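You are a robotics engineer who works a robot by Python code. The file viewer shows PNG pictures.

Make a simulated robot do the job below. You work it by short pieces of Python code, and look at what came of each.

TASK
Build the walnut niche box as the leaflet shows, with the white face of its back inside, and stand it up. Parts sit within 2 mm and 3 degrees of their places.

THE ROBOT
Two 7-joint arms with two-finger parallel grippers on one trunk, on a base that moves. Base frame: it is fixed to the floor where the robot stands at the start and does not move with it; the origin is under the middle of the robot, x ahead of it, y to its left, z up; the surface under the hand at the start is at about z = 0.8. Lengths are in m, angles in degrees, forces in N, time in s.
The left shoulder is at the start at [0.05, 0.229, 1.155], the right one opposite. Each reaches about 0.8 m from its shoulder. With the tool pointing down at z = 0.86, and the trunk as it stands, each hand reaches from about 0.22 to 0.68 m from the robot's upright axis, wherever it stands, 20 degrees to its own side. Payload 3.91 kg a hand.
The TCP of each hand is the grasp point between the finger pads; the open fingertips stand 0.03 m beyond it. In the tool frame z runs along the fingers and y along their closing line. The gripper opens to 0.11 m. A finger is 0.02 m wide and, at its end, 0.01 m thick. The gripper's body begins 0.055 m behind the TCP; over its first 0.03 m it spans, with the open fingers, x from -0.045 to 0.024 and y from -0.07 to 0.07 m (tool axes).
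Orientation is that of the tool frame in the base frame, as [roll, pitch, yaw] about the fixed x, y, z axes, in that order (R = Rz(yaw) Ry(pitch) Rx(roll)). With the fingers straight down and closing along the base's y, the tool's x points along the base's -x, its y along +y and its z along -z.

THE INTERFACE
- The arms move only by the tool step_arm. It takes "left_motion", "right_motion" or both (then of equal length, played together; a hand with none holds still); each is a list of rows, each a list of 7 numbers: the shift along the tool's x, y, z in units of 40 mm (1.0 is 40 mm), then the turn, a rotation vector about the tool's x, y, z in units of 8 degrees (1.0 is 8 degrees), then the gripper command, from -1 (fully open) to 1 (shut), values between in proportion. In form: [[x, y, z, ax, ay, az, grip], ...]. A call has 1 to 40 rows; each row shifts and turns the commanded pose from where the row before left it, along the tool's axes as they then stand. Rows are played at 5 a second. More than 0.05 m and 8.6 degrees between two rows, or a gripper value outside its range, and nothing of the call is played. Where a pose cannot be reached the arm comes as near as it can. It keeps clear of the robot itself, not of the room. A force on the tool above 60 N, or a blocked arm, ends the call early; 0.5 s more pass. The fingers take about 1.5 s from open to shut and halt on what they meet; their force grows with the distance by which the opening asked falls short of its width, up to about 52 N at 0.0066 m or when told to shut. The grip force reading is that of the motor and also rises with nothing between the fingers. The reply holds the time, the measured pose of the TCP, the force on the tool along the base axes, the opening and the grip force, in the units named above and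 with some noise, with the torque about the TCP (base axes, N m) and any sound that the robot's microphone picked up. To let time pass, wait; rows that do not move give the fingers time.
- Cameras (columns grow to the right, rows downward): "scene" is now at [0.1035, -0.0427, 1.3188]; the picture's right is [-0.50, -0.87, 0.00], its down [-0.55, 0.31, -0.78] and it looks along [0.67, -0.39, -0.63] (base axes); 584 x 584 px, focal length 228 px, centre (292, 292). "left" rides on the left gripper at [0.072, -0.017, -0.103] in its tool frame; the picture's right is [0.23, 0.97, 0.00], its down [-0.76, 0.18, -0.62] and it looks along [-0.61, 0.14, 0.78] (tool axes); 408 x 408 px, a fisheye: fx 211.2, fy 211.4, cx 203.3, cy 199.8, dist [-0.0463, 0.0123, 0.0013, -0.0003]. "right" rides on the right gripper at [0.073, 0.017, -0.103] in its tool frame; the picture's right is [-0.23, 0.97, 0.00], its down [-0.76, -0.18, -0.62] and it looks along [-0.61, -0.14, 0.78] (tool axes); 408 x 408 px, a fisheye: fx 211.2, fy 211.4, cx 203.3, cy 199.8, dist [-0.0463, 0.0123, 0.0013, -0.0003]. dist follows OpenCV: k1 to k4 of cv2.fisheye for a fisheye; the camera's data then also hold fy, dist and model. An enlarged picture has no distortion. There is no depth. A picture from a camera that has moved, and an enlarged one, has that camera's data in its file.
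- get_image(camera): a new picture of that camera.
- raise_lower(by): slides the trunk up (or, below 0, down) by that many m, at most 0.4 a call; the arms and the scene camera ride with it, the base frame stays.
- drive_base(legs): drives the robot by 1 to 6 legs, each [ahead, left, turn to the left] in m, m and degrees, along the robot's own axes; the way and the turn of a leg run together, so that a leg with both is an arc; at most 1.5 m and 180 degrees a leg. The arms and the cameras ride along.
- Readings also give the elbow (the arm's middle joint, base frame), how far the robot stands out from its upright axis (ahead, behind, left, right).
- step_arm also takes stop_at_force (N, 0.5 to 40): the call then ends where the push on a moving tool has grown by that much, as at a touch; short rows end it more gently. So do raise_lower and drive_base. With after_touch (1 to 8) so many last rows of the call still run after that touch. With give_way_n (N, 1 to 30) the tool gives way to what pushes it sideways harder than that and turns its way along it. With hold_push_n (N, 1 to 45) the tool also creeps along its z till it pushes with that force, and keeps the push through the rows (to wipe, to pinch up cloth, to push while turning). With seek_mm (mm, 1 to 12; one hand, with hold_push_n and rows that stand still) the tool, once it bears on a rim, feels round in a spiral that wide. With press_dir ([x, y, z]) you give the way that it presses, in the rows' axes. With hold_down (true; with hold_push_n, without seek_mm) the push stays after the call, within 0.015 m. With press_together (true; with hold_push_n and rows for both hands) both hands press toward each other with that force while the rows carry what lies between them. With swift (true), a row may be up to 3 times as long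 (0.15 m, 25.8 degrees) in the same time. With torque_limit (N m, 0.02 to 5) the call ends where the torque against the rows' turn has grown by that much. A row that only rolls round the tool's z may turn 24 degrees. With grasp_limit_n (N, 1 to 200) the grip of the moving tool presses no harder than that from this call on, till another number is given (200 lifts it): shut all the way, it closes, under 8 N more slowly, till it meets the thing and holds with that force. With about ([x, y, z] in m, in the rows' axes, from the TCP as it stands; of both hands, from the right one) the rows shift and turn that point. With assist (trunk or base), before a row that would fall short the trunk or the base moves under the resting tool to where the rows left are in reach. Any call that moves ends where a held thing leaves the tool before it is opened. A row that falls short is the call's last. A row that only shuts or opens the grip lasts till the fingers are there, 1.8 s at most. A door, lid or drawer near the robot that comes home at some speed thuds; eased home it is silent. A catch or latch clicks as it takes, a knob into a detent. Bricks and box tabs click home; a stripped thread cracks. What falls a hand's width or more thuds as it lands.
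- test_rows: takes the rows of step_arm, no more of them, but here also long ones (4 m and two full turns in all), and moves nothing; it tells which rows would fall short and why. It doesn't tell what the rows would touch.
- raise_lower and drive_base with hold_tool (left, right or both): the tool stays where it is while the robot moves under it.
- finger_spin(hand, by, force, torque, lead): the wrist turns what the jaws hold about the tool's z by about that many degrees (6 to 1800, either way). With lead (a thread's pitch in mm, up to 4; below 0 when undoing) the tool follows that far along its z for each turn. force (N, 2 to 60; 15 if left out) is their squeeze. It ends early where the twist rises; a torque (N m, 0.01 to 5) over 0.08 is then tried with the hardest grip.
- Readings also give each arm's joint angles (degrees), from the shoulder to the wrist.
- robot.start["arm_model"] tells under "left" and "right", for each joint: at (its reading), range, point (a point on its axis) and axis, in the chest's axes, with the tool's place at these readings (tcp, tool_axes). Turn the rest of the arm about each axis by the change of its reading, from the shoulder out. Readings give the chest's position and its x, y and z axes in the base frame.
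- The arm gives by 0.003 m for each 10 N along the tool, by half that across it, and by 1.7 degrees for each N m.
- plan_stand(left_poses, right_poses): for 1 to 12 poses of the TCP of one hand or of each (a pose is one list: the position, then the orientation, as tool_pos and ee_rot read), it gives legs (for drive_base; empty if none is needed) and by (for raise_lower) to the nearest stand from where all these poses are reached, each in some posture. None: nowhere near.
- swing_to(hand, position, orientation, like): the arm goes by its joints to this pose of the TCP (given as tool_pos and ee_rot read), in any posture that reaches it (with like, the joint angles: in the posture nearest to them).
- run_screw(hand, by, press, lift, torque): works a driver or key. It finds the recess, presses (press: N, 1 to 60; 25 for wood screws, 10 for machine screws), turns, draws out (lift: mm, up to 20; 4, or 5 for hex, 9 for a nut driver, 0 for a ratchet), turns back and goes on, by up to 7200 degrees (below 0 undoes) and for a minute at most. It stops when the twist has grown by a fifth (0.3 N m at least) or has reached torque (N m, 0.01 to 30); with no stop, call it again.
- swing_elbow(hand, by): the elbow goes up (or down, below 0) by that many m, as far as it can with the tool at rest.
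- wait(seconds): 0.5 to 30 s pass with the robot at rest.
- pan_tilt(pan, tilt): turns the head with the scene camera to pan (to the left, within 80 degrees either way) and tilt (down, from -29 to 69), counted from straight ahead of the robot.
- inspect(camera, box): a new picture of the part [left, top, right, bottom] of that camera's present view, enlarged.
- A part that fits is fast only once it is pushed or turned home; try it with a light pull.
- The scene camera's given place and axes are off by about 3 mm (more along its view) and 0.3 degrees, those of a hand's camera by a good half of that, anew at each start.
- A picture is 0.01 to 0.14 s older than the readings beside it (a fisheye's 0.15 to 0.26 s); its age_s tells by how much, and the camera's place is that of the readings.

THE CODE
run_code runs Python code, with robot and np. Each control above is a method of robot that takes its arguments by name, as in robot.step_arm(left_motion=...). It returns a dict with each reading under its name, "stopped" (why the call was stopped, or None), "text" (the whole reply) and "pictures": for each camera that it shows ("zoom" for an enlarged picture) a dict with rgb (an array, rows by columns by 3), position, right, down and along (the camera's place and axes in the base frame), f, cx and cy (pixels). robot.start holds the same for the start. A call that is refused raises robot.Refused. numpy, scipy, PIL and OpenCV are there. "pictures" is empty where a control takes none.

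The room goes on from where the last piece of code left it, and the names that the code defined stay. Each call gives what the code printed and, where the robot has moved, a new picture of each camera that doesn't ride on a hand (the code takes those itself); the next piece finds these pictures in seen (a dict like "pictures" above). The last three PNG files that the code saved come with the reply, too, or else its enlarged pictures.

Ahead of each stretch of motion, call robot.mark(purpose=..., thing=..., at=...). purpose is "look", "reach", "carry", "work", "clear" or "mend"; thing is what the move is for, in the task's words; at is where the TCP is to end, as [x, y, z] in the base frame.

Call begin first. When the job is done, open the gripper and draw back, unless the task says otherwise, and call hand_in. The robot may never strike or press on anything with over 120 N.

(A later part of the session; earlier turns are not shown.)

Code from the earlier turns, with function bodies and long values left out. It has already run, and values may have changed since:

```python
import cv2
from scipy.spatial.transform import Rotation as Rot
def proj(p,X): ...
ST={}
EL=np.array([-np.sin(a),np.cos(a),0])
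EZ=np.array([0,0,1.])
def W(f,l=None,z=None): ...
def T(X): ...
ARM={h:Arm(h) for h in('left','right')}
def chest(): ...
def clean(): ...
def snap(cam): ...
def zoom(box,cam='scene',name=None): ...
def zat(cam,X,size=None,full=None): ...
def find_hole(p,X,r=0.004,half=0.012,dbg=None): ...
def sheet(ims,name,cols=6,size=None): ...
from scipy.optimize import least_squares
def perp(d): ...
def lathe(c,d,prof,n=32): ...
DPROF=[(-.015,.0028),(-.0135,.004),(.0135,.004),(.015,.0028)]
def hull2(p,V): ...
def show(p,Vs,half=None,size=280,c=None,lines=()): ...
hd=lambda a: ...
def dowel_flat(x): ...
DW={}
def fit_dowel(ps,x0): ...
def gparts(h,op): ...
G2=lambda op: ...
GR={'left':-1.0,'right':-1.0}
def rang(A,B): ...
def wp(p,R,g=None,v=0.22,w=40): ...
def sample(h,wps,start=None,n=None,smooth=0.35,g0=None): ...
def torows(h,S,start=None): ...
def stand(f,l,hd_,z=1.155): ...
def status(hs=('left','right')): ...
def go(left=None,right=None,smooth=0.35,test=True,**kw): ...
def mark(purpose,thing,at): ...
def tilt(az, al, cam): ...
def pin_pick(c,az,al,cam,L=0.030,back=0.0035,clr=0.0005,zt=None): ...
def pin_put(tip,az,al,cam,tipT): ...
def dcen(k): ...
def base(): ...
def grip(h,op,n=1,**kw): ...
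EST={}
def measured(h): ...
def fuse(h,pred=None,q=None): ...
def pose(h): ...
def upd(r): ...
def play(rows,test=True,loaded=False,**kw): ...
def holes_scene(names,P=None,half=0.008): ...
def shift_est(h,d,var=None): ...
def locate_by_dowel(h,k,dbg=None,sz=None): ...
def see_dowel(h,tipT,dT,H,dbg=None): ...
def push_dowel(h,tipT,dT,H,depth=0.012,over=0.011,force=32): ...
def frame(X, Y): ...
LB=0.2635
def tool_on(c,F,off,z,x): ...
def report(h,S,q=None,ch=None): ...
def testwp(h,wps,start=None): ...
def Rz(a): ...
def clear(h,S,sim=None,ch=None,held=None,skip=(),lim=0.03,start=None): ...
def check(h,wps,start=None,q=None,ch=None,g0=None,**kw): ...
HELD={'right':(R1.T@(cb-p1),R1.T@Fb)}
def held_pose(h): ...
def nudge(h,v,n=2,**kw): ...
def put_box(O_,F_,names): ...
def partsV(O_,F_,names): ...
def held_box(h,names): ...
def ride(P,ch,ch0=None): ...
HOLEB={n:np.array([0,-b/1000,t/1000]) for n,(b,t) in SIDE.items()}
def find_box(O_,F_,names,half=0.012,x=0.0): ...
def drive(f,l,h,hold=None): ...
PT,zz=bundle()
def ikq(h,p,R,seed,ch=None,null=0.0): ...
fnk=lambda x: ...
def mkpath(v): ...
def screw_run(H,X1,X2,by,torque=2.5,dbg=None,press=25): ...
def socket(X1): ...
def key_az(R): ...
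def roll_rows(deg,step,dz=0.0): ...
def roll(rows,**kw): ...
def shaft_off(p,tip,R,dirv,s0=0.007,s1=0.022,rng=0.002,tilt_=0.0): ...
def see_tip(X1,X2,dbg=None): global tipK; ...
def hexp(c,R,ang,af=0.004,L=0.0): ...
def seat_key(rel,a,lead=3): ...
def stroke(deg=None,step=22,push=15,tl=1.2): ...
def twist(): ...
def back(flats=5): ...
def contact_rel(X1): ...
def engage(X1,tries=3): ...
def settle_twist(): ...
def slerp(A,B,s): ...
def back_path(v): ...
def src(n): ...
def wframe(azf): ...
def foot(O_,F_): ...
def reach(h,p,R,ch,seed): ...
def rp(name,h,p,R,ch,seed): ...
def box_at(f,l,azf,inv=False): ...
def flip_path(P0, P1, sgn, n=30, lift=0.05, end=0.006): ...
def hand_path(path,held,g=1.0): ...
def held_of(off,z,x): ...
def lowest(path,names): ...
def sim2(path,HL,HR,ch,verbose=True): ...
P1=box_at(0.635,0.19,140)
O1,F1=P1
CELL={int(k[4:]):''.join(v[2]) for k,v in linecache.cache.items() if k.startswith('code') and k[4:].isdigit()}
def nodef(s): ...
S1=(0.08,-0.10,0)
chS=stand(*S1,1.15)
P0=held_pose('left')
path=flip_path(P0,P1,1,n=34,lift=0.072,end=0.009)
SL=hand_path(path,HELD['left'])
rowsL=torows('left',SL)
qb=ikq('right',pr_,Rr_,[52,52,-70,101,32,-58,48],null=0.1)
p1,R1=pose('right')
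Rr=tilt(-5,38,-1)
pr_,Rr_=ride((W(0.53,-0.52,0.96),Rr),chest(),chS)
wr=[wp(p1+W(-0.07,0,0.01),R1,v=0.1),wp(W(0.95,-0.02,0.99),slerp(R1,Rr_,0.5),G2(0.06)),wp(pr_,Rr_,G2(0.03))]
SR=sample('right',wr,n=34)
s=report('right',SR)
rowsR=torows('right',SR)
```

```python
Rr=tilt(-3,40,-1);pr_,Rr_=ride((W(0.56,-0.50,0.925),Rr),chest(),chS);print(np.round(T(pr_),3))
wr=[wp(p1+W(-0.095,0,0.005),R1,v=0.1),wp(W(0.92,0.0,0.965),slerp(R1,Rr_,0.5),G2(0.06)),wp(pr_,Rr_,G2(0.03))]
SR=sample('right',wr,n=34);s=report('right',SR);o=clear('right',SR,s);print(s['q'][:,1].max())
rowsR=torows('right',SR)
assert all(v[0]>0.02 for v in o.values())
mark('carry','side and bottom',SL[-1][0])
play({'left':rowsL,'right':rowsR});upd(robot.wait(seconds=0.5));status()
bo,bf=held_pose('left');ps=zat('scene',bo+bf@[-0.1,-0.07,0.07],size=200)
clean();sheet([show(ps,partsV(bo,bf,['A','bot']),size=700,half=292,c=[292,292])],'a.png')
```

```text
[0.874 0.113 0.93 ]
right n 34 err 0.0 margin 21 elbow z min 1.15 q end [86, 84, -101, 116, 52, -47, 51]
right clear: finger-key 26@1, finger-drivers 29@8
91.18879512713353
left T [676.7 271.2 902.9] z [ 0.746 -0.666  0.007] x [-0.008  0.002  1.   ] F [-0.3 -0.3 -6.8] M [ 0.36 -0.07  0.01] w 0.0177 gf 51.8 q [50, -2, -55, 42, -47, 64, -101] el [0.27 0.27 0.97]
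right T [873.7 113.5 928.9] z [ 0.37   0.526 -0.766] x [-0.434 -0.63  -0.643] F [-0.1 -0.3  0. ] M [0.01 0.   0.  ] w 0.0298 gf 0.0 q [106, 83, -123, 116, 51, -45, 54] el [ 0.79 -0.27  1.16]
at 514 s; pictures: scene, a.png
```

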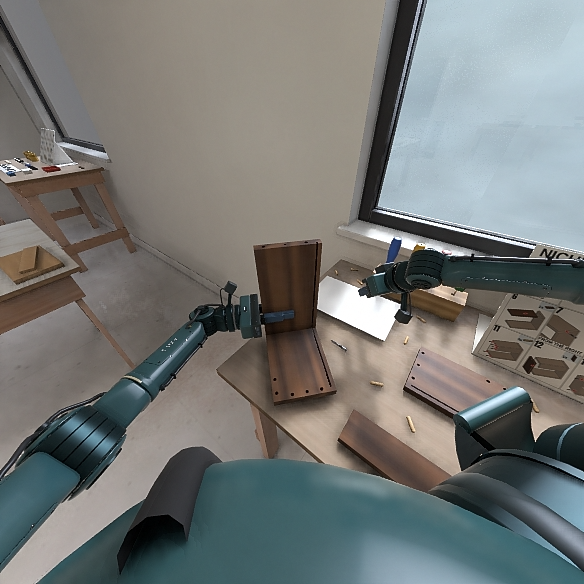

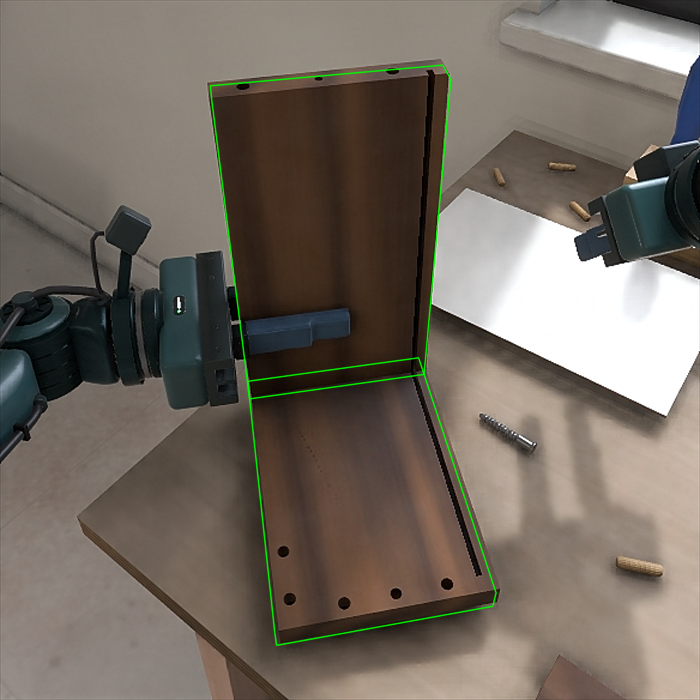

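```python
p,R=pose('left');mark('carry','side and bottom',p-0.009*EZ)
go(left=[wp(p-0.016*EZ,R,v=0.02)],smooth=0,stop_at_force=8);status(['left'])
f=T(ST['left_force'])[2];print(f)
if f<-1.5: nudge('left',-EZ*min(0.003,-f*0.0003));print(T(ST['left_force']))
mark('clear','side and bottom',p)
grip('left',0.045);fuse('left')
BO,BF=find_box(O1,F1,['t1','ts','t2','r1','r2']);put_box(BO,BF,['A','bot']);print(foot(BO,BF))
p,R=pose('left')
# waiting pose for the hand-over, as it will stand after the drive
cH=W(0.50,-0.13,1.10);FH=frame(-EL,EZ)
pL,RL=tool_on(cH,FH,[-LB/2+0.052,0,0],[1,0,0],[0,1,0])
pw_,Rw_=ride((W(0.45,0.16,1.02),Rz(20)@RL),chest(),chS);print(np.round(T(pw_),3))
wl=[wp(p-0.09*R[:,2],R,v=0.15),wp(pw_,Rw_)];check('left',wl);testwp('left',wl)
```

```text
left T [679.2 270.7 892.1] z [ 0.746 -0.666  0.001] x [0.    0.001 1.   ] F [-1.   1.1 -1.4] M [ 0.5   0.32 -0.07] w 0.0177 gf 52.2 q [51, -4, -54, 37, -46, 66, -103] el [0.28 0.27 0.97]
-1.4
box seen ['t1', 'ts', 't2', 'r1', 'r2'] err 0.13 O [755.5 215.5 818. ] turn -1.95
[[0.755, 0.216], [0.651, 0.309], [0.518, 0.16], [0.622, 0.067]]
[0.256 0.369 1.026]
left n 14 err 0.0 margin 20 elbow z min 0.95 q end [-39, 79, 20, 117, -5, 48, -108]
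left clear: finger-xbot 12@0, body-xbot 17@0
left every row is in reach
at 518 s; pictures: scene, 1073_zoom.png, 1074_zoom.png, 1075_zoom.png
```

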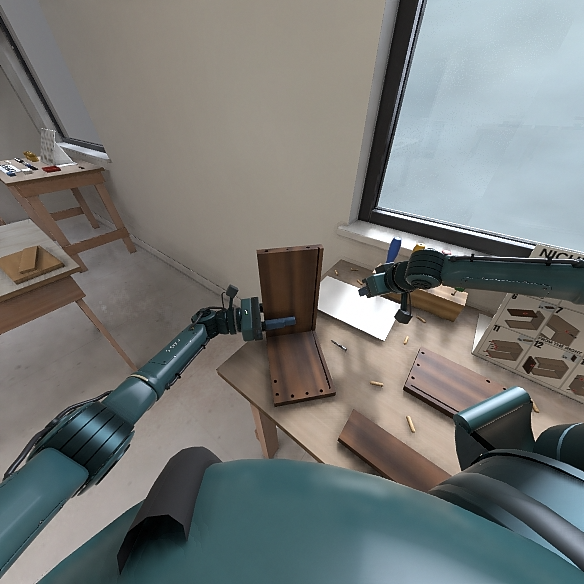

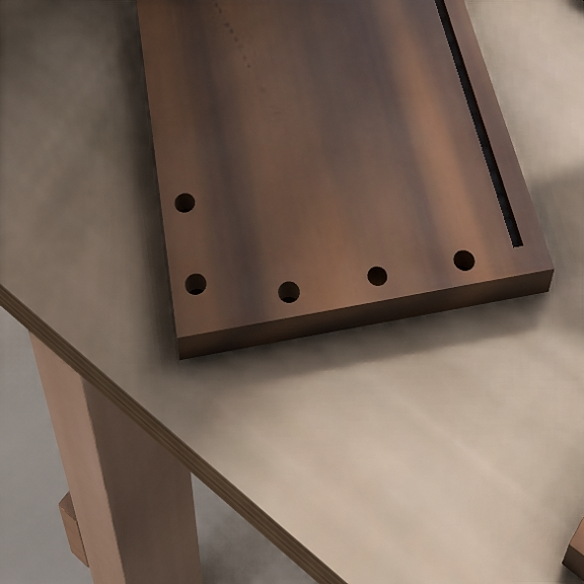

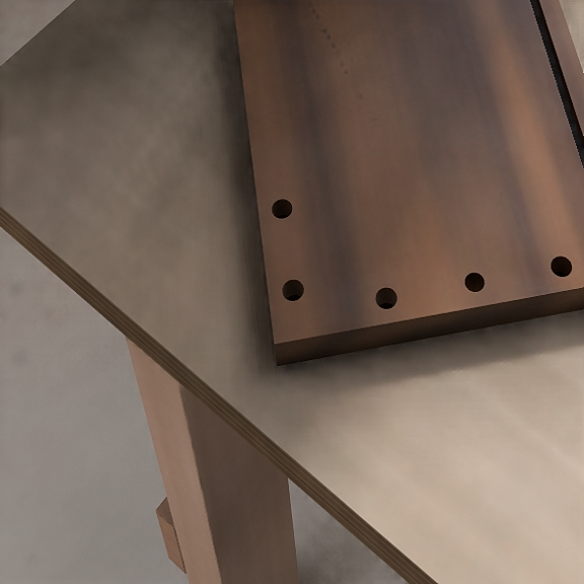

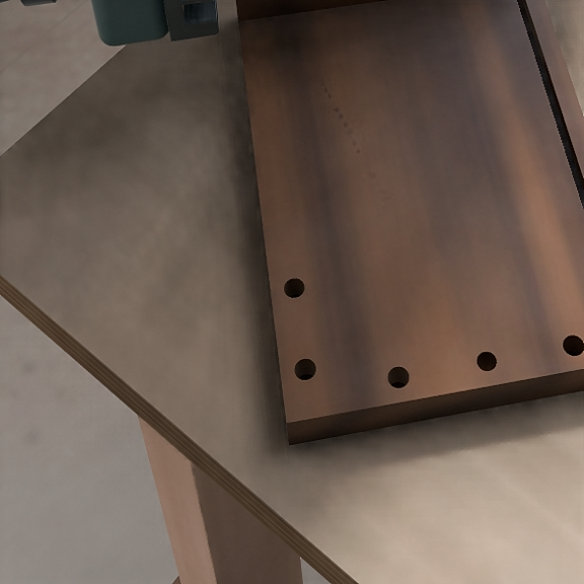

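```python
clean()
pw_,Rw_=ride((W(0.52,0.27,1.04),Rz(35)@RL),chest(),chS);print(np.round(T(pw_),3))
wl=[wp(p-0.09*R[:,2],R,v=0.15),wp(pw_,Rw_)];s=check('left',wl)
# what the hands sweep while the base moves
(f0_,l0_),h0_=base();c0_=chest()
for h,P_ in(('left',(pw_,Rw_)),('right',pose('right'))):
    S=[ride(P_,stand(f0_+(S1[0]-f0_)*t,l0_+(S1[1]-l0_)*t,h0_+(S1[2]-h0_)*t,c0_[0][2]),c0_)+(GR[h],) for t in np.linspace(0,1,20)];clear(h,S,lim=0.08)
```

```text
[0.2   0.487 1.046]
left n 16 err 0.0 margin 20 elbow z min 0.95 q end [-32, 78, 21, 100, -5, 50, -101]
left clear: finger-xbot 12@0, body-xbot 17@0
left clear: all > 80
right clear: all > 80
at 518 s; pictures: none, as the robot has not moved
```

```python
pw_,Rw_=ride((W(0.545,0.21,1.07),Rz(45)@RL),chest(),chS);print(np.round(T(pw_),3))
wl=[wp(p-0.09*R[:,2],R,v=0.15),wp(pw_,Rw_)];s=check('left',wl)
S=[ride((pw_,Rw_),stand(f0_+(S1[0]-f0_)*t,l0_+(S1[1]-l0_)*t,h0_+(S1[2]-h0_)*t,c0_[0][2]),c0_)+(GR['left'],) for t in np.linspace(0,1,20)];o=clear('left',S,lim=0.1)
assert all(v[0]>0.04 for v in o.values())
mark('clear','side and bottom',pw_)
go(left=wl)
mark('reach','dowel',W(0.56,-0.50,0.925))
drive(*S1);upd(robot.pan_tilt(pan=-5,tilt=42));status()
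```

```text
[0.264 0.477 1.076]
left n 15 err 0.0 margin 20 elbow z min 0.95 q end [-21, 75, 15, 115, -15, 25, -90]
left clear: finger-xbot 12@0, body-xbot 17@0
left clear: finger-xbot 72@17, body-xbot 84@19
base [ 0.0843 -0.0969] -0.5 out [0.509, 0.295, 0.593, 0.598]
left T [ 547.6  210.2 1073. ] z [ 0.702 -0.712 -0.005] x [ 0.002 -0.004  1.   ] F [-0.6  0.2  1.1] M [-0.01 -0.    0.  ] w 0.0448 gf 0.0 q [-18, 73, 14, 115, -21, 25, -85] el [0.13 0.43 1.07]
right T [ 558.9 -498.2  929.6] z [ 0.643 -0.038 -0.765] x [-0.764  0.041 -0.644] F [-0.3  0.2 -0.7] M [-0.01  0.   -0.01] w 0.0298 gf 0.1 q [106, 82, -123, 116, 51, -44, 54] el [ 0.19 -0.63  1.16]
at 526 s; pictures: scene
```

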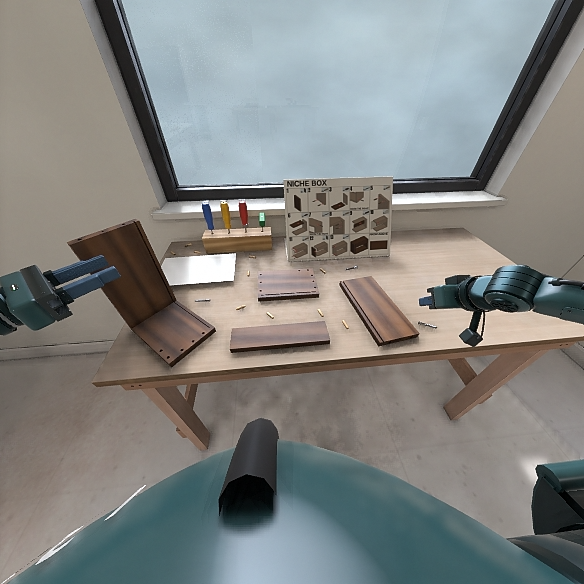

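```python
a_=zoom([284,190,342,248]);b_=zoom([336,188,394,246]);c__=zoom([284,210,342,268]);d_=zoom([336,208,394,266])
o=holes_scene([n for n in PT if n[0]=='B']);print({n:np.round(T(o[n]-PT[n])*1000,1).tolist() for n in o})
BO,BF=find_box(BO,BF,['t1','ts','t2','r1','r2'])
clean();sheet([a_['rgb'],b_['rgb'],c__['rgb'],d_['rgb']],'a.png',cols=2)
```

```text
{'Bb1': [0.3, 0.0, 0.0], 'Bb2': [0.2, -0.0, 0.0], 'Bbs': [0.2, 0.0, 0.0], 'Br1': [0.2, -0.0, 0.0], 'Br2': [0.4, -0.1, 0.0], 'Bt1': [0.3, -0.1, 0.0], 'Bt2': [0.3, -0.0, 0.0], 'Bts': [0.3, -0.0, 0.0]}
box seen ['t1', 'ts', 't2', 'r1', 'r2'] err 0.15 O [755.1 215.5 818. ] turn 0.02
at 526 s; pictures: a.png
```

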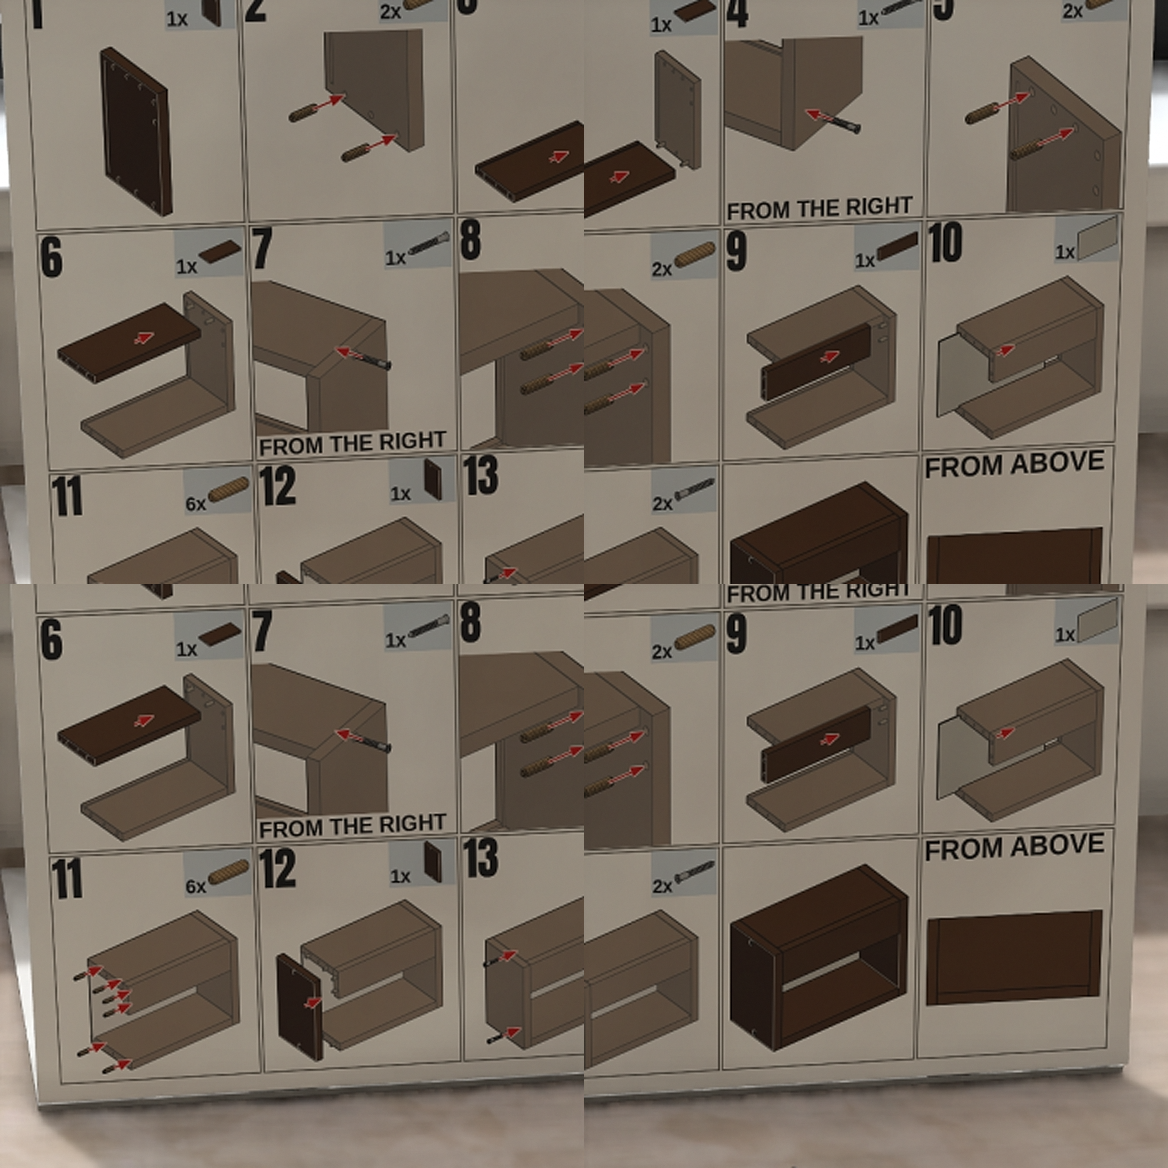

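```python
dbg=[]
for k in(10,11,9,12):
    pz=zat('scene',dcen(k),size=48);DW[k],e=fit_dowel([pz],DW[k]);print(k,np.round(DW[k],4),round(e,2));dbg.append(show(pz,[dowel_flat(DW[k])],half=120,size=280))
clean();sheet(dbg,'a.png')
def hole(n,x=0.0): return BO+BF@(HOLEB[n]+[x,0,0])
def blocked(h,P,X,op=0.008,cam=None):
    # smallest distance of the head camera's line of sight to X from the gripper's body
    o=snap('scene')['position'] if cam is None else cam;t=np.linspace(0.03,0.4,60)[:,None];d=(o-X)/np.linalg.norm(o-X);L=(X+t*d-P[0])@P[1]
    return min(np.linalg.norm(np.maximum(np.maximum(V.min(0)-L,L-V.max(0)),0),axis=1).min() for V in gparts(h,op)[4:])
p,R,tipT,dT=pin_pick(dcen(11),DW[11][2],45,-1,back=0.002,clr=0.0003)
s=check('right',[wp(p+0.05*EZ,R),wp(p,R)],lim=0.02);q_=s['q'][-1]
for n in('t2','t1'):
  for az in(80,95,110):
    p2,R2=pin_put(hole(n)+0.007*EZ,az,45,-1,tipT);print(n,az,'sight',round(blocked('right',(p2,R2),hole(n))*1000),round(rang(R,R2)),end=' ')
    s=check('right',[wp(p+0.06*EZ,R),wp(p2+0.05*EZ,R2,w=55),wp(p2,R2)],start=(p,R),q=q_,lim=0.02,g0=1,skip=(('finger','table'),))
```

```text
10 [ 0.6592 -0.2414 16.0046] 0.13
11 [ 0.6072 -0.3043 13.7508] 0.18
9 [ 0.6643 -0.0874 38.1498] 0.14
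12 [ 0.8705 -0.2906 25.3524] 0.11
right n 8 err 0.0 margin 25 elbow z min 1.11 q end [77, 55, -113, 112, 17, -43, 83]
right clear: finger-table 0@7
t2 80 sight 0 135 right n 17 err 0.0 margin 7 elbow z min 1.0 q end [58, -4, -75, 69, 66, -49, 163]
right clear: all > 20
t2 95 sight 9 125 right n 16 err 0.0 margin 17 elbow z min 1.03 q end [64, -6, -79, 57, 91, -52, 134]
right clear: all > 20
t2 110 sight 29 116 right n 15 err 0.0 margin 8 elbow z min 1.05 q end [68, -15, -78, 35, 107, -64, 107]
right clear: all > 20
t1 80 sight 3 135 right n 17 err 0.0 margin 18 elbow z min 1.02 q end [63, 1, -77, 63, 80, -47, 151]
right clear: all > 20
t1 95 sight 21 125 right n 16 err 0.0 margin 18 elbow z min 1.04 q end [67, -5, -78, 48, 101, -55, 122]
right clear: all > 20
t1 110 sight 42 116 right n 15 err 1.9 margin 0 elbow z min 1.08 q end [72, -23, -70, 7, 108, -73, 88]
right clear: all > 20
at 526 s; pictures: a.png
```

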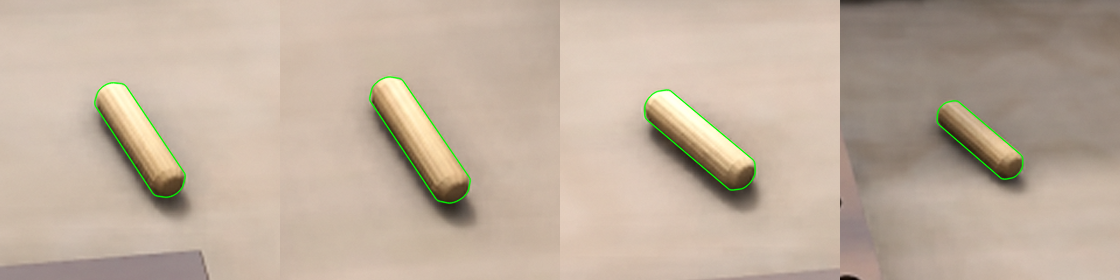

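```python
def dowel_hover(h,k,az=None,via=(),al=45,cam=-1,back=0.002,other=None):
    global PICK
    az=DW[k][2] if az is None else az
    p,R,tipT,dT=pin_pick(dcen(k),az,al,cam,back=back,clr=0.0003);PICK=dict(h=h,k=k,p=p,R=R,dT=dT,az=az,cam=cam,al=al)
    w=list(via)+[wp(p+0.05*EZ,R,G2(0.03),w=55),wp(p+0.012*EZ,R,v=0.12)]
    S=sample(h,w);s=report(h,S);o=clear(h,S[1:],None,lim=0.02)
    mark('reach','dowel',p);go(**{h:w},**(other or {}));upd(robot.wait(seconds=0.5))
    dbg=[];off,d=locate_by_dowel(h,k,dbg);print('hand offset',np.round(T(off)*1000,2));PICK['off']=off;return dbg
def dowel_take(dbg=None):
    h,k,p,R=[PICK[x] for x in 'hkpR'];assert np.linalg.norm(PICK['off'])<0.004
    shift_est(h,PICK['off'],0.0005**2)
    go(**{h:[wp(p,R,v=0.04)]},smooth=0.2);f=T(ST[h+'_force']);grip(h,None,grasp_limit_n=200);p1,R1=pose(h)
    print('taken: F',np.round(f,1),'w',ST[h+'_grip_width'],'gf',ST[h+'_grip_force'])
    t=R1.T@(dcen(k)+hd(PICK['az'])*0.015-p1);t[1]=0;PICK['tipT']=t
def dowel_carry(H,az2,via=(),dbg=None,other=None):
    h=PICK['h'];p1,R1=pose(h);p2,R2=pin_put(H+0.007*EZ,az2,PICK['al'],PICK['cam'],PICK['tipT'])
    w=[wp(p1+0.05*EZ,R1,v=0.15)]+list(via)+[wp(p2+0.04*EZ,R2,w=55),wp(p2,R2,v=0.08)]
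    S=sample(h,w);s=report(h,S);o=clear(h,S[1:],None,lim=0.015)
    mark('carry','dowel',p2-0.019*EZ);go(**{h:w},**(other or {}));upd(robot.wait(seconds=0.5));print('w',ST[h+'_grip_width'])
    PICK['tipT'],PICK['dT']=see_dowel(h,PICK['tipT'],PICK['dT'],H,dbg)
    print('protrusion %.1f'%((PICK['tipT']-[PICK['cam']*0.01,0,0.03])@PICK['dT']*1000))
dbg=dowel_hover('right',11);status(['right']);clean();sheet(dbg,'a.png')
```

```text
right n 8 err 0.0 margin 25 elbow z min 1.11 q end [79, 56, -113, 113, 19, -43, 81]
right clear: finger-table 12@6
hand offset [0.27 0.39 0.83]
right T [ 580.2 -310.7  840.4] z [ 0.686  0.167 -0.708] x [-0.688 -0.169 -0.706] F [ 0.5 -0.1 -0.2] M [0.   0.02 0.03] w 0.0298 gf 0.1 q [84, 54, -119, 113, 18, -43, 86] el [ 0.32 -0.57  1.13]
at 528 s; pictures: scene, a.png
```

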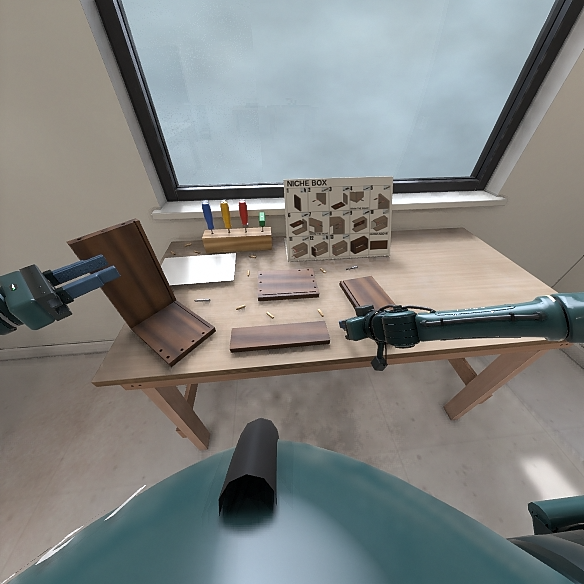

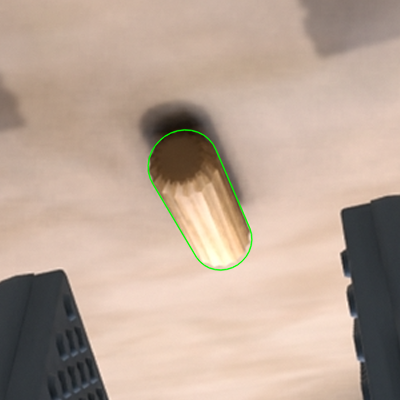

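```python
dowel_take();H=hole('t2');dbg=[]
dowel_carry(H,100,dbg=dbg);status(['right']);clean();sheet(dbg,'a.png',size=500)
```

```text
taken: F [ 0.2 -0.6  0.5] w 0.0063 gf 52.2
right n 18 err 0.0 margin 15 elbow z min 1.04 q end [66, -8, -81, 51, 99, -54, 125]
right clear: all > 15
Traceback (most recent call last):
  File "code144", line 2, in <module>
    dowel_carry(H,100,dbg=dbg);status(['right']);clean();sheet(dbg,'a.png',size=500)
    ~~~~~~~~~~~^^^^^^^^^^^^^^^
  File "code143", line 19, in dowel_carry
    mark('carry','dowel',p2-0.019*EZ);go(**{h:w},**(other or {}));upd(robot.wait(seconds=0.5));print('w',ST[h+'_grip_width'])
                                      ~~^^^^^^^^^^^^^^^^^^^^^^^^^
  File "code20", line 62, in go
    return play({h:torows(h,S) for h,S in mk(left,right,smooth).items()},test=test,**kw)
  File "code33", line 63, in play
    r=upd(robot.step_arm(**part,**kw));extra(r)
          ~~~~~~~~~~~~~~^^^^^^^^^^^^^
Refused: row 4 steps farther than a row can; nothing moved
at 530 s; pictures: scene
```

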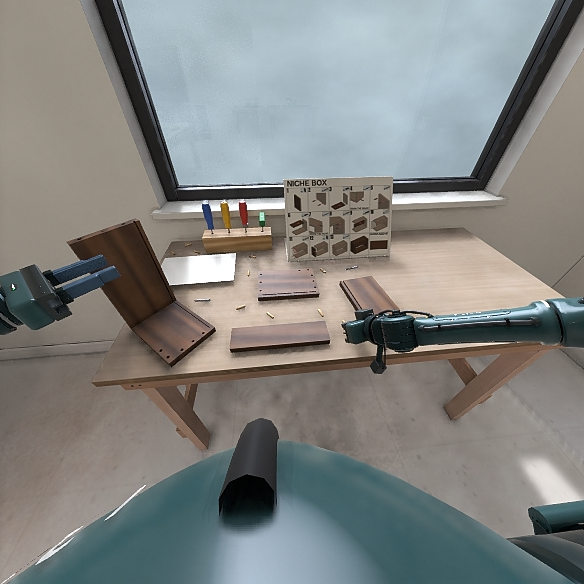

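```python
def wp(p,R,g=None,v=0.22,w=41): return dict(p=np.array(p,float),R=R,g=g,v=min(v,0.24),w=min(w,41))
dbg=[];dowel_carry(H,100,dbg=dbg);status(['right']);clean();sheet(dbg,'a.png',size=500)
```

```text
right n 21 err 0.0 margin 15 elbow z min 1.04 q end [66, -8, -80, 51, 99, -54, 125]
right clear: all > 15
w 0.0063
dowel - expected [ -1.3  -1.7   2.6 -91.9 -36. ] e 0.49
protrusion 11.7
right T [558.4 115.2 867.2] z [-0.125  0.699 -0.704] x [-0.128  0.693  0.71 ] F [-0.4 -1.  -0.4] M [0.02 0.01 0.03] w 0.0063 gf 52.3 q [68, -8, -84, 50, 103, -52, 124] el [ 0.41 -0.26  1.05]
at 535 s; pictures: scene, a.png
```

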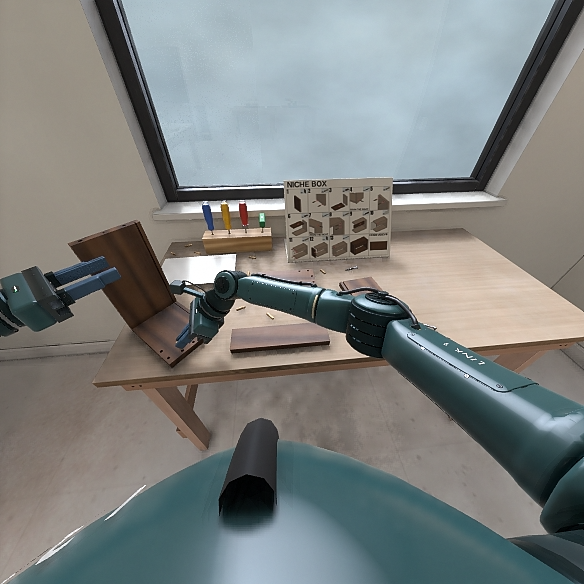

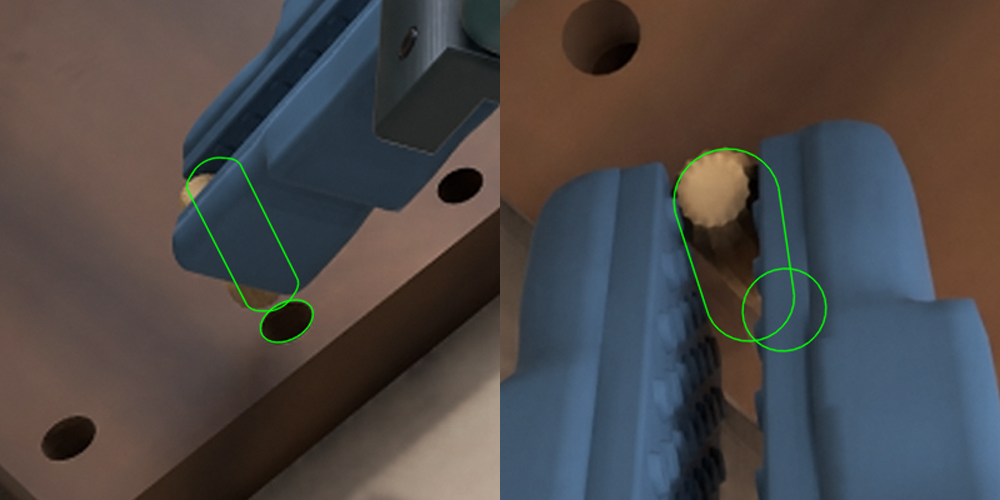

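```python
_,_,tipN,dN=pin_pick(dcen(11),DW[11][2],45,-1,back=0.002,clr=0.0003)
p1,R1=pose('right');tip=p1+R1@tipN;d=R1@dN;print(np.round(T(tip-H)*1000,1),T(d))
ps=zat('scene',tip+0.012*EZ,size=32);pz=zat('right',tip+0.015*EZ,size=60)
V=lathe(tip-0.015*d,d,DPROF)
def bright(p,g=0.6): q=dict(p);q['rgb']=(255*(p['rgb']/255.)**g).astype(np.uint8);return q
ims=[show(bright(q),Vs,half=q['rgb'].shape[0]*0.5,size=500,c=[q['rgb'].shape[0]/2]*2) for Vs in([],[V,lathe(H,EZ,[(0,.004)])]) for q in(ps,pz)]
clean();sheet(ims,'a.png',cols=2)
```

```text
[-0.6  0.6  7.1] [ 0.0017  0.0045 -1.    ]
at 535 s; pictures: a.png
```

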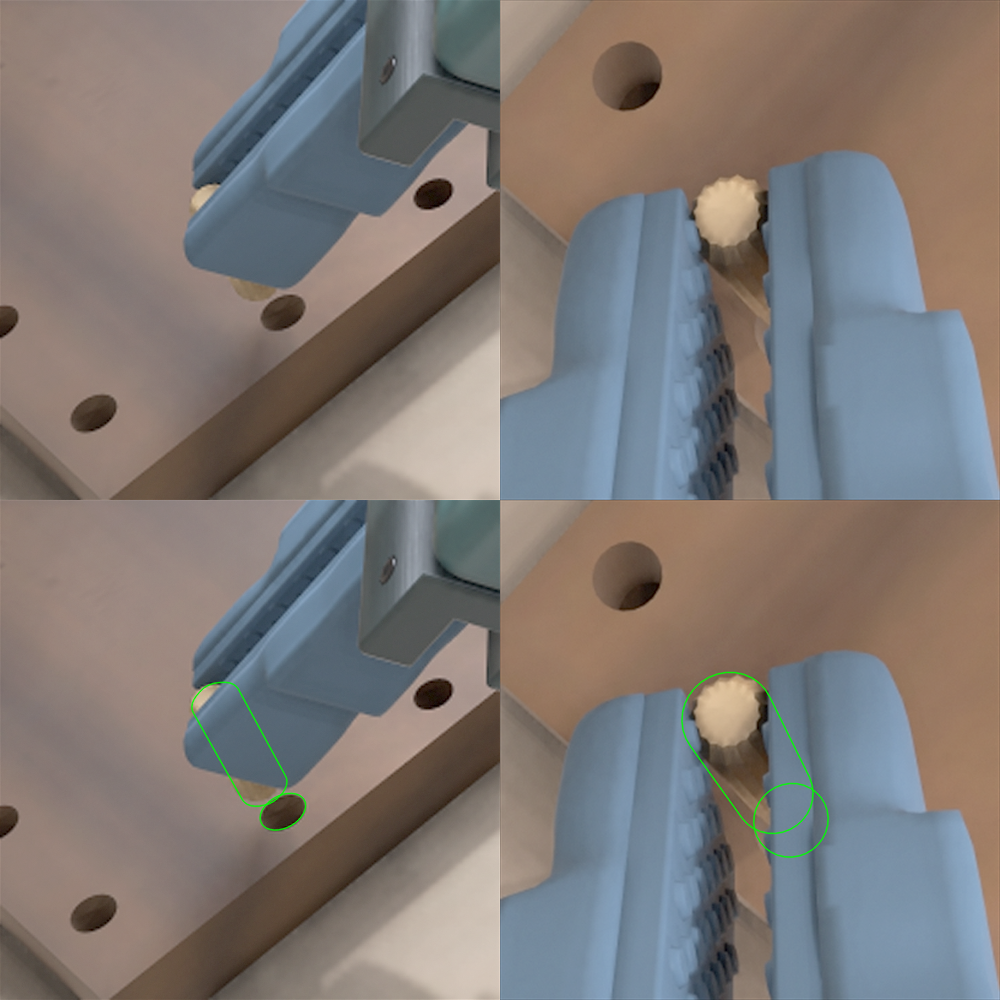

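```python
def stretch(p,lo=1,hi=99):
    q=dict(p);im=p['rgb'].astype(float);a,b=np.percentile(im,lo),np.percentile(im,hi);q['rgb']=(255*np.clip((im-a)/(b-a),0,1)**0.7).astype(np.uint8);return q
ims=[show(stretch(ps),Vs,half=60,size=500,c=proj(ps,tip)[0]) for Vs in([],[V,lathe(H,EZ,[(0,.004)])])]+[show(stretch(pz),Vs,half=80,size=500,c=proj(pz,tip+0.017*EZ)[0]) for Vs in([],[V,lathe(tip-0.03*d,d,[(0,.0028)]),lathe(H,EZ,[(0,.004)])])]
clean();sheet(ims,'a.png',cols=2)
for n in('t1','ts','r1','r2'):
    q=zat('right',hole(n),size=68);h_=find_hole(q,hole(n),half=0.008);print(n,None if not h_ else (np.round(T(h_['X']-hole(n))*1000,2),round(h_['r']*1000,2),round(h_['rms']*1000,2),round(h_['s'])))
clean()
```

```text
t1 (array([0.28, 0.11, 0.  ]), np.float64(3.25), 0.34, 12)
ts (array([ 0.18, -0.73,  0.  ]), np.float64(3.55), 0.07, 57)
r1 (array([ 0.33, -0.7 ,  0.  ]), np.float64(3.92), 0.0, 44)
r2 (array([ 0.25, -0.71,  0.  ]), np.float64(3.92), 0.01, 51)
at 535 s; pictures: a.png
```

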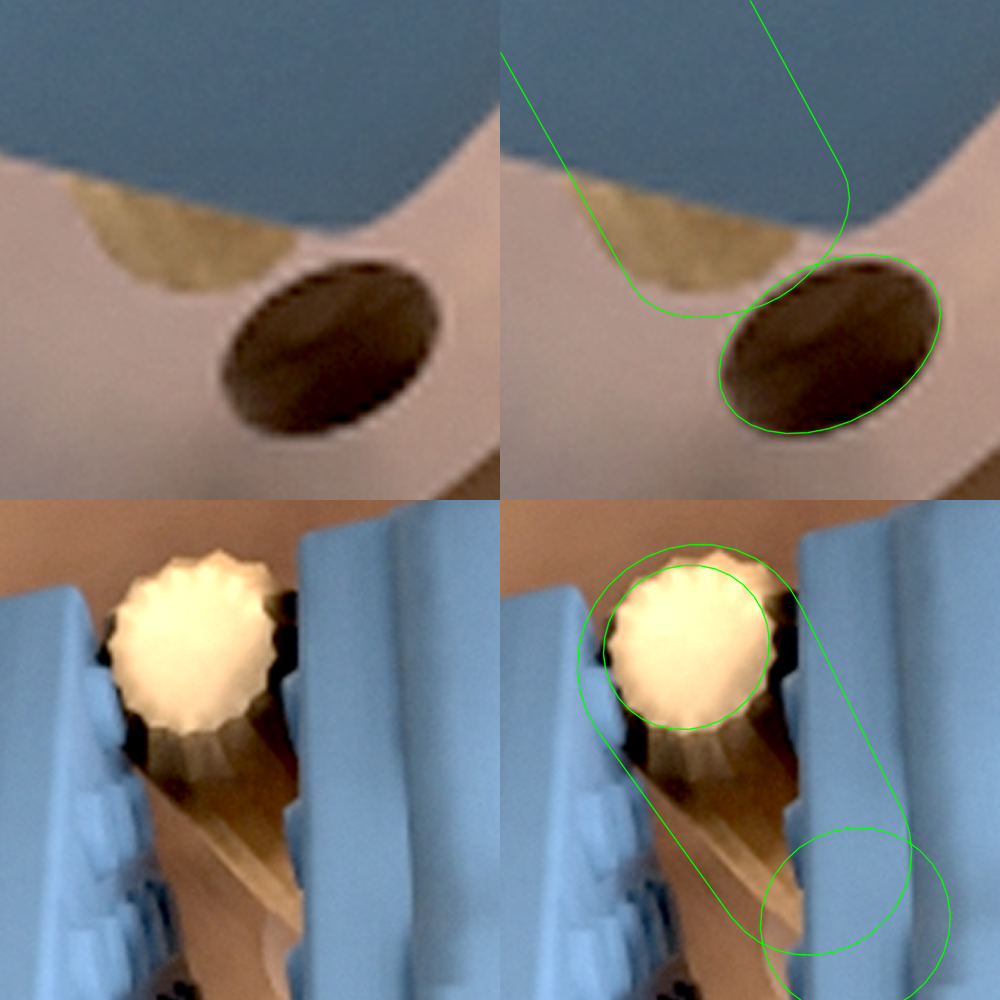

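```python
def sdist(p,V,pts):
    Hh=hull2(p,V)[0].astype(np.float32).reshape(-1,1,2);return np.array([cv2.pointPolygonTest(Hh,(float(u),float(v)),True) for u,v in pts])
def moved(p,dh): q=dict(p);q['position']=p['position']+dh;return q
def solve_dowel(h,tipT,dT,ps,pz,Ps,Pz,topz,marks):
    p1,R1=pose(h);d0=R1@dT;top0=p1+R1@tipT-0.03*d0;a,b=perp(d0)
    def model(x):
        dh=x[:3]/1000;d=d0+a*x[6]/100+b*x[7]/100;d/=np.linalg.norm(d);return dh,top0+dh+x[3:6]/1000,d
    def res(x):
        dh,top,d=model(x);V=lathe(top+0.015*d,d,DPROF);z=moved(pz,dh);ks=np.linalg.norm(top-ps['position'])/ps['f']*1000;kz=np.linalg.norm(top-z['position'])/z['f']*1000
        r=[x[:3]/0.8,x[3:6]/0.8,x[6:]/5]
        if len(Ps): r.append(sdist(ps,V,Ps)*ks/0.2)
        if len(Pz): r.append(sdist(z,V,Pz)*kz/0.2)
        if topz is not None: r.append((proj(z,top)[0]-topz)*kz/0.1)
        for Xt,Xs in marks: r.append((proj(z,Xt)[0]-proj(pz,Xs)[0])*kz/0.2)
        return np.concatenate(r)
    s=least_squares(res,np.zeros(8),diff_step=None,x_scale=1,jac=lambda x:np.stack([(res(x+0.03*e)-res(x-0.03*e))/0.06 for e in np.eye(8)],1));dh,top,d=model(s.x)
    print('hand',np.round(T(dh)*1000,2),'top in hand',np.round(R1.T@s.x[3:6],2),'axis',np.round(T(d),3),'rms',round(np.sqrt((s.fun**2).mean()),2))
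    return dh,R1.T@(top+0.03*d-p1-dh),R1.T@d,lathe(top+0.015*d,d,DPROF)
crop=lambda c,half,pts,size=500:np.array(c)+(np.array(pts,float)-size/2)*2*half/size
Ps=crop(proj(ps,tip)[0],60,[(66,180),(85,220),(110,262),(150,286),(200,294),(250,283),(285,257),(297,238)])
cz=proj(pz,tip+0.017*EZ)[0];Pz=crop(cz,80,[(150,278),(210,342),(262,398),(297,432)]);topz=crop(cz,80,[(192,148)])[0]
marks=[(hole(n),hole(n)+W(0.00028,-0.0007,0)) for n in('r1','r2')]
dh,tT,dd,V2=solve_dowel('right',tipN,dN,ps,pz,Ps,Pz,topz,marks);print(np.round(T(p1+dh+R1@tT-H)*1000,2))
ims=[show(stretch(ps),[V2],half=130,size=500,c=proj(ps,tip+0.012*EZ)[0]),show(stretch(moved(pz,dh)),[V2,lathe(H,EZ,[(0,.004)])],half=80,size=500,c=cz)]
clean();sheet(ims,'a.png')
```

```text
hand [-0.23  0.56  0.19] top in hand [-0.14  0.18  0.14] axis [ 0.045  0.021 -0.999] rms 0.42
[0.69 1.67 7.17]
at 535 s; pictures: a.png
```

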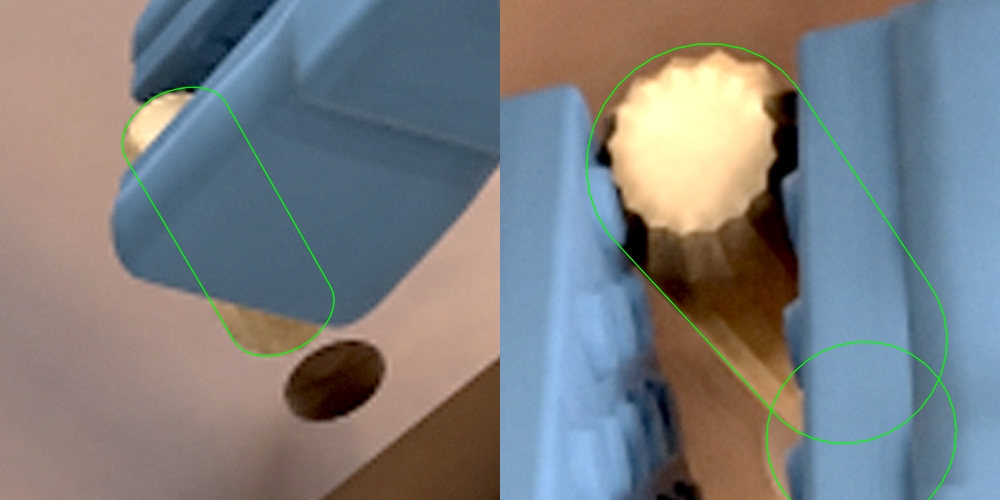

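```python
shift_est('right',dh,0.0003**2)
res=push_dowel('right',tT,dd,H);status(['right'])
ps=zat('scene',H+0.01*EZ,size=32);pz=zat('right',H+0.012*EZ,size=60);clean();sheet([ps['rgb'],bright(pz)['rgb']],'a.png',size=500)
```

```text
mouth [-0.3 -1.1  3.6] [ 1.5 -0.9 -2.5]
home [-0.6 12.5 25.3] [-1.1  8.2 -7.3]
right T [559.6 114.7 837.7] z [-0.152  0.686 -0.712] x [-0.097  0.707  0.701] F [-0.6 12.5 25.3] M [ 0.81 -0.01  0.01] w 0.0063 gf 51.9 q [65, -12, -81, 43, 106, -54, 118] el [ 0.4  -0.24  1.04]
at 538 s; pictures: scene, a.png
```

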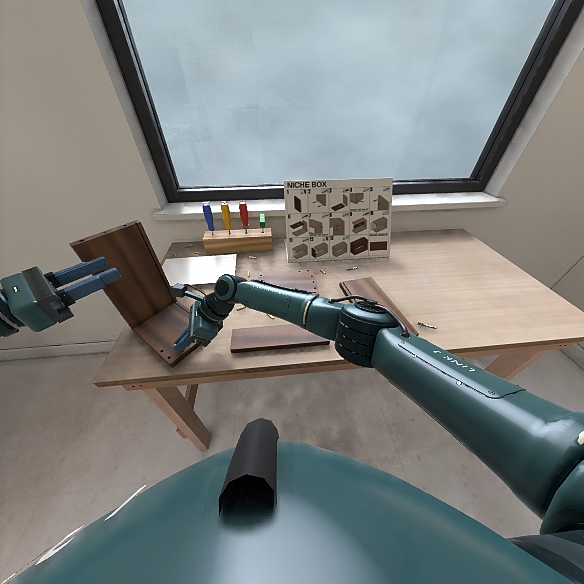

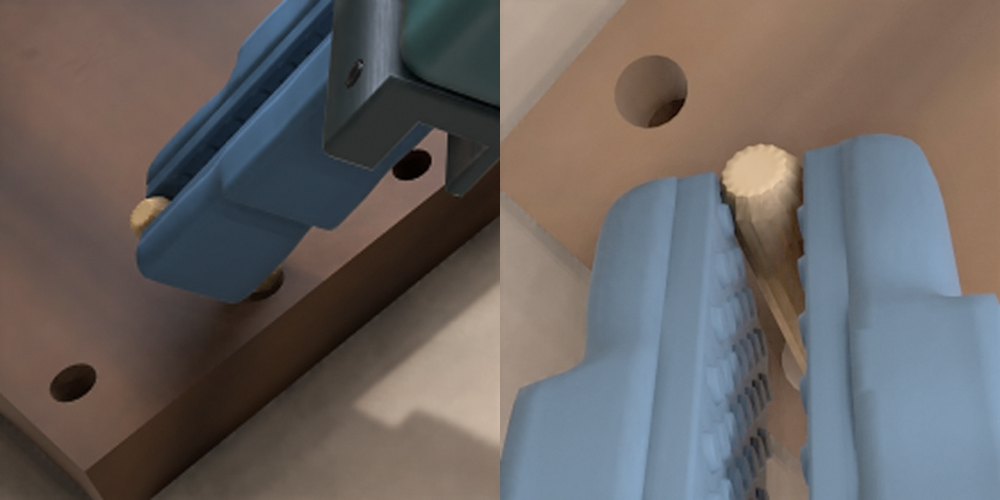

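```python
pm,Rm=measured('right');print('measured-est',np.round(T(pm-pose('right')[0])*1000,1),rang(Rm,pose('right')[1]),np.round(T(Rot.from_matrix(Rm@pose('right')[1].T).as_rotvec())*57.3,2))
print('res pose',np.round(T(res[0])*1000,1),'now',np.round(T(pm)*1000,1),ST['stopped'])
o=holes_scene(['t1','ts','r1','r2'],{n:hole(n) for n in('t1','ts','r1','r2')});print({n:np.round(T(o[n]-hole(n))*1000,1).tolist() for n in o})
ps=zat('scene',H+0.01*EZ,size=24);pz=zat('right',H+0.012*EZ,size=50)
L_=[np.array([H,H+0.03*EZ])]
ims=[show(stretch(q),[lathe(H,EZ,[(0,.004)])],half=q['rgb'].shape[0]*0.5,size=600,c=[q['rgb'].shape[0]/2]*2,lines=L_) for q in(ps,pz)]
clean();sheet(ims,'a.png')
```

```text
measured-est [-1.1  8.2 17.2] 2.6270134571622665 [2.62 0.11 0.09]
res pose [559.6 114.7 848.7] now [558.5 122.9 855. ] None
{'ts': [-0.2, -0.2, 0.0], 'r1': [-0.1, -0.0, 0.0], 'r2': [-0.2, 0.0, 0.0]}
at 538 s; pictures: a.png
```

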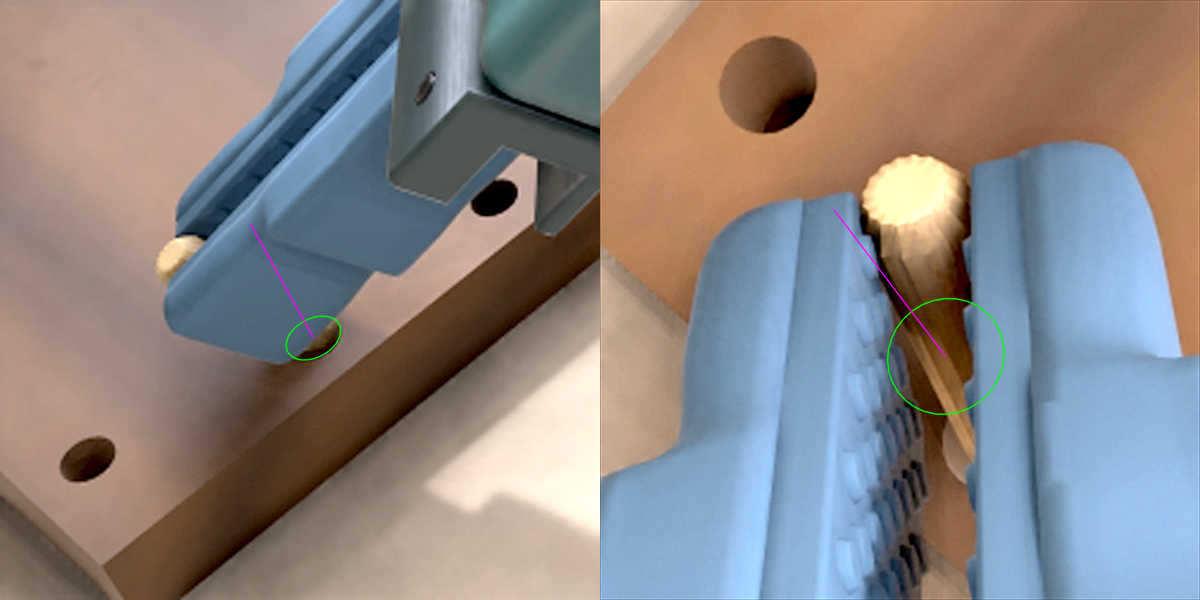

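```python
def jac(h,q=None,ch=None,pt=None):
    c,C=ch or chest();q=np.array(ST[h+'_joint angles'] if q is None else q,float);p,R,P,A=ARM[h].fk(q);p=c+C@p if pt is None else pt;P=c+P@C.T;A=A@C.T
    return np.vstack([np.cross(A,p-P).T,A.T])
upd(robot.wait(seconds=0.5));print(ST['right_mean force'] if 'right_mean force' in ST else '',ST['right_force'],ST['right_wrist_torque'])
ms=[measured('right') for i in range(3)];pm=np.mean([m[0] for m in ms],0);Rm=Rot.from_matrix([m[1] for m in ms]).mean().as_matrix()
pe,Re=pose('right');dx=np.r_[pm-pe,Rot.from_matrix(Rm@Re.T).as_rotvec()]
wr_=np.r_[np.array(ST['right_force'])-W(-0.4,-1.0,-0.4),ST['right_wrist_torque']];J=jac('right');tau=J.T@wr_;print('tau',np.round(tau,2));print(np.round(T(dx[:3])*1000,1),np.round(np.degrees(T(dx[3:])),2))
from scipy.optimize import nnls
Wt=np.diag([1,1,1,.2,.2,.2])
for groups in(([0,1],[2,3],[4,5,6]),([0,1,2,3],[4,5,6])):
    A_=np.stack([(J[:,g]@tau[g]) for g in groups],1);x,e=nnls(Wt@A_,Wt@dx);print(groups,'K',np.round(1/np.maximum(x,1e-9)),'res mm',round(e*1000,2),np.round(T((A_@x)[:3])*1000,1),np.round(np.degrees(T((A_@x)[3:])),2))
```

```text
[1.7, 7.38, 17.78] [0.8, 6.4, 16.4] [0.51, -0.13, 0.0]
tau [ 6.59 -7.74  6.16  5.35  2.79  1.59 -0.01]
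[-0.9  3.7 11.7] [1.69 0.43 0.  ]
([0, 1], [2, 3], [4, 5, 6]) K [1.00e+09 3.45e+02 3.25e+02] res mm 3.72 [-2.3  6.4  9.5] [1.74 0.32 0.1 ]
([0, 1, 2, 3], [4, 5, 6]) K [1190.  141.] res mm 4.94 [-1.5  7.5  8.7] [ 1.54  0.27 -0.16]
at 538 s; pictures: scene
```

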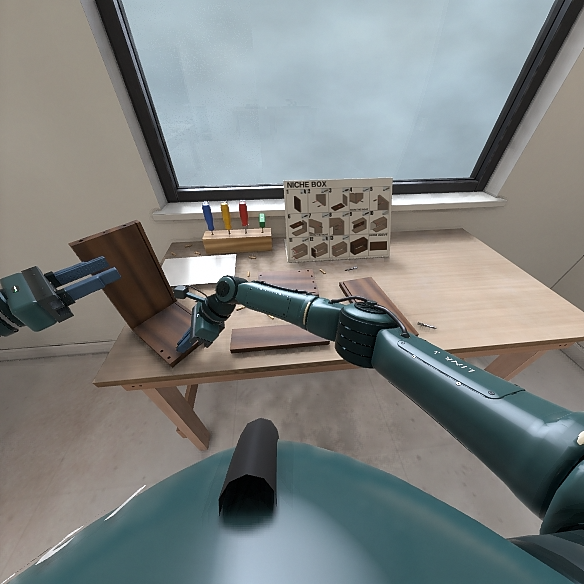

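```python
def look_dowel(h,H,size=24):
    pe=pose(h);pm,Rm=measured(h);EST[h]=(pm,Rm)
    ps=zat('scene',H+0.01*EZ,size=size);pz=zat(h,H+0.012*EZ,size=50);EST[h]=pe
    L_=[np.array([H,H+0.018*EZ,H+0.03*EZ])]
    print('F',np.round(T(ST[h+'_force']),1),'M',np.round(T(ST[h+'_wrist_torque']),2),'defl',np.round(T(pm-pe[0])*1000,1),'corner-H',np.round(T(pm+Rm@[PICK['cam']*0.01,0,0.03]-H)*1000,1),'w',ST[h+'_grip_width'])
    return [show(stretch(q),[lathe(H,EZ,[(0,.004)])],half=q['rgb'].shape[0]*0.5,size=550,c=[q['rgb'].shape[0]/2]*2,lines=L_) for q in(ps,pz)]
ims=look_dowel('right',H);clean();sheet(ims,'a.png')
```

```text
F [-2.   6.1 16.4] M [0.52 0.1  0.  ] defl [-0.9  3.7 11.7] corner-H [ 0.3 -6.2  3.5] w 0.0063
at 538 s; pictures: a.png
```

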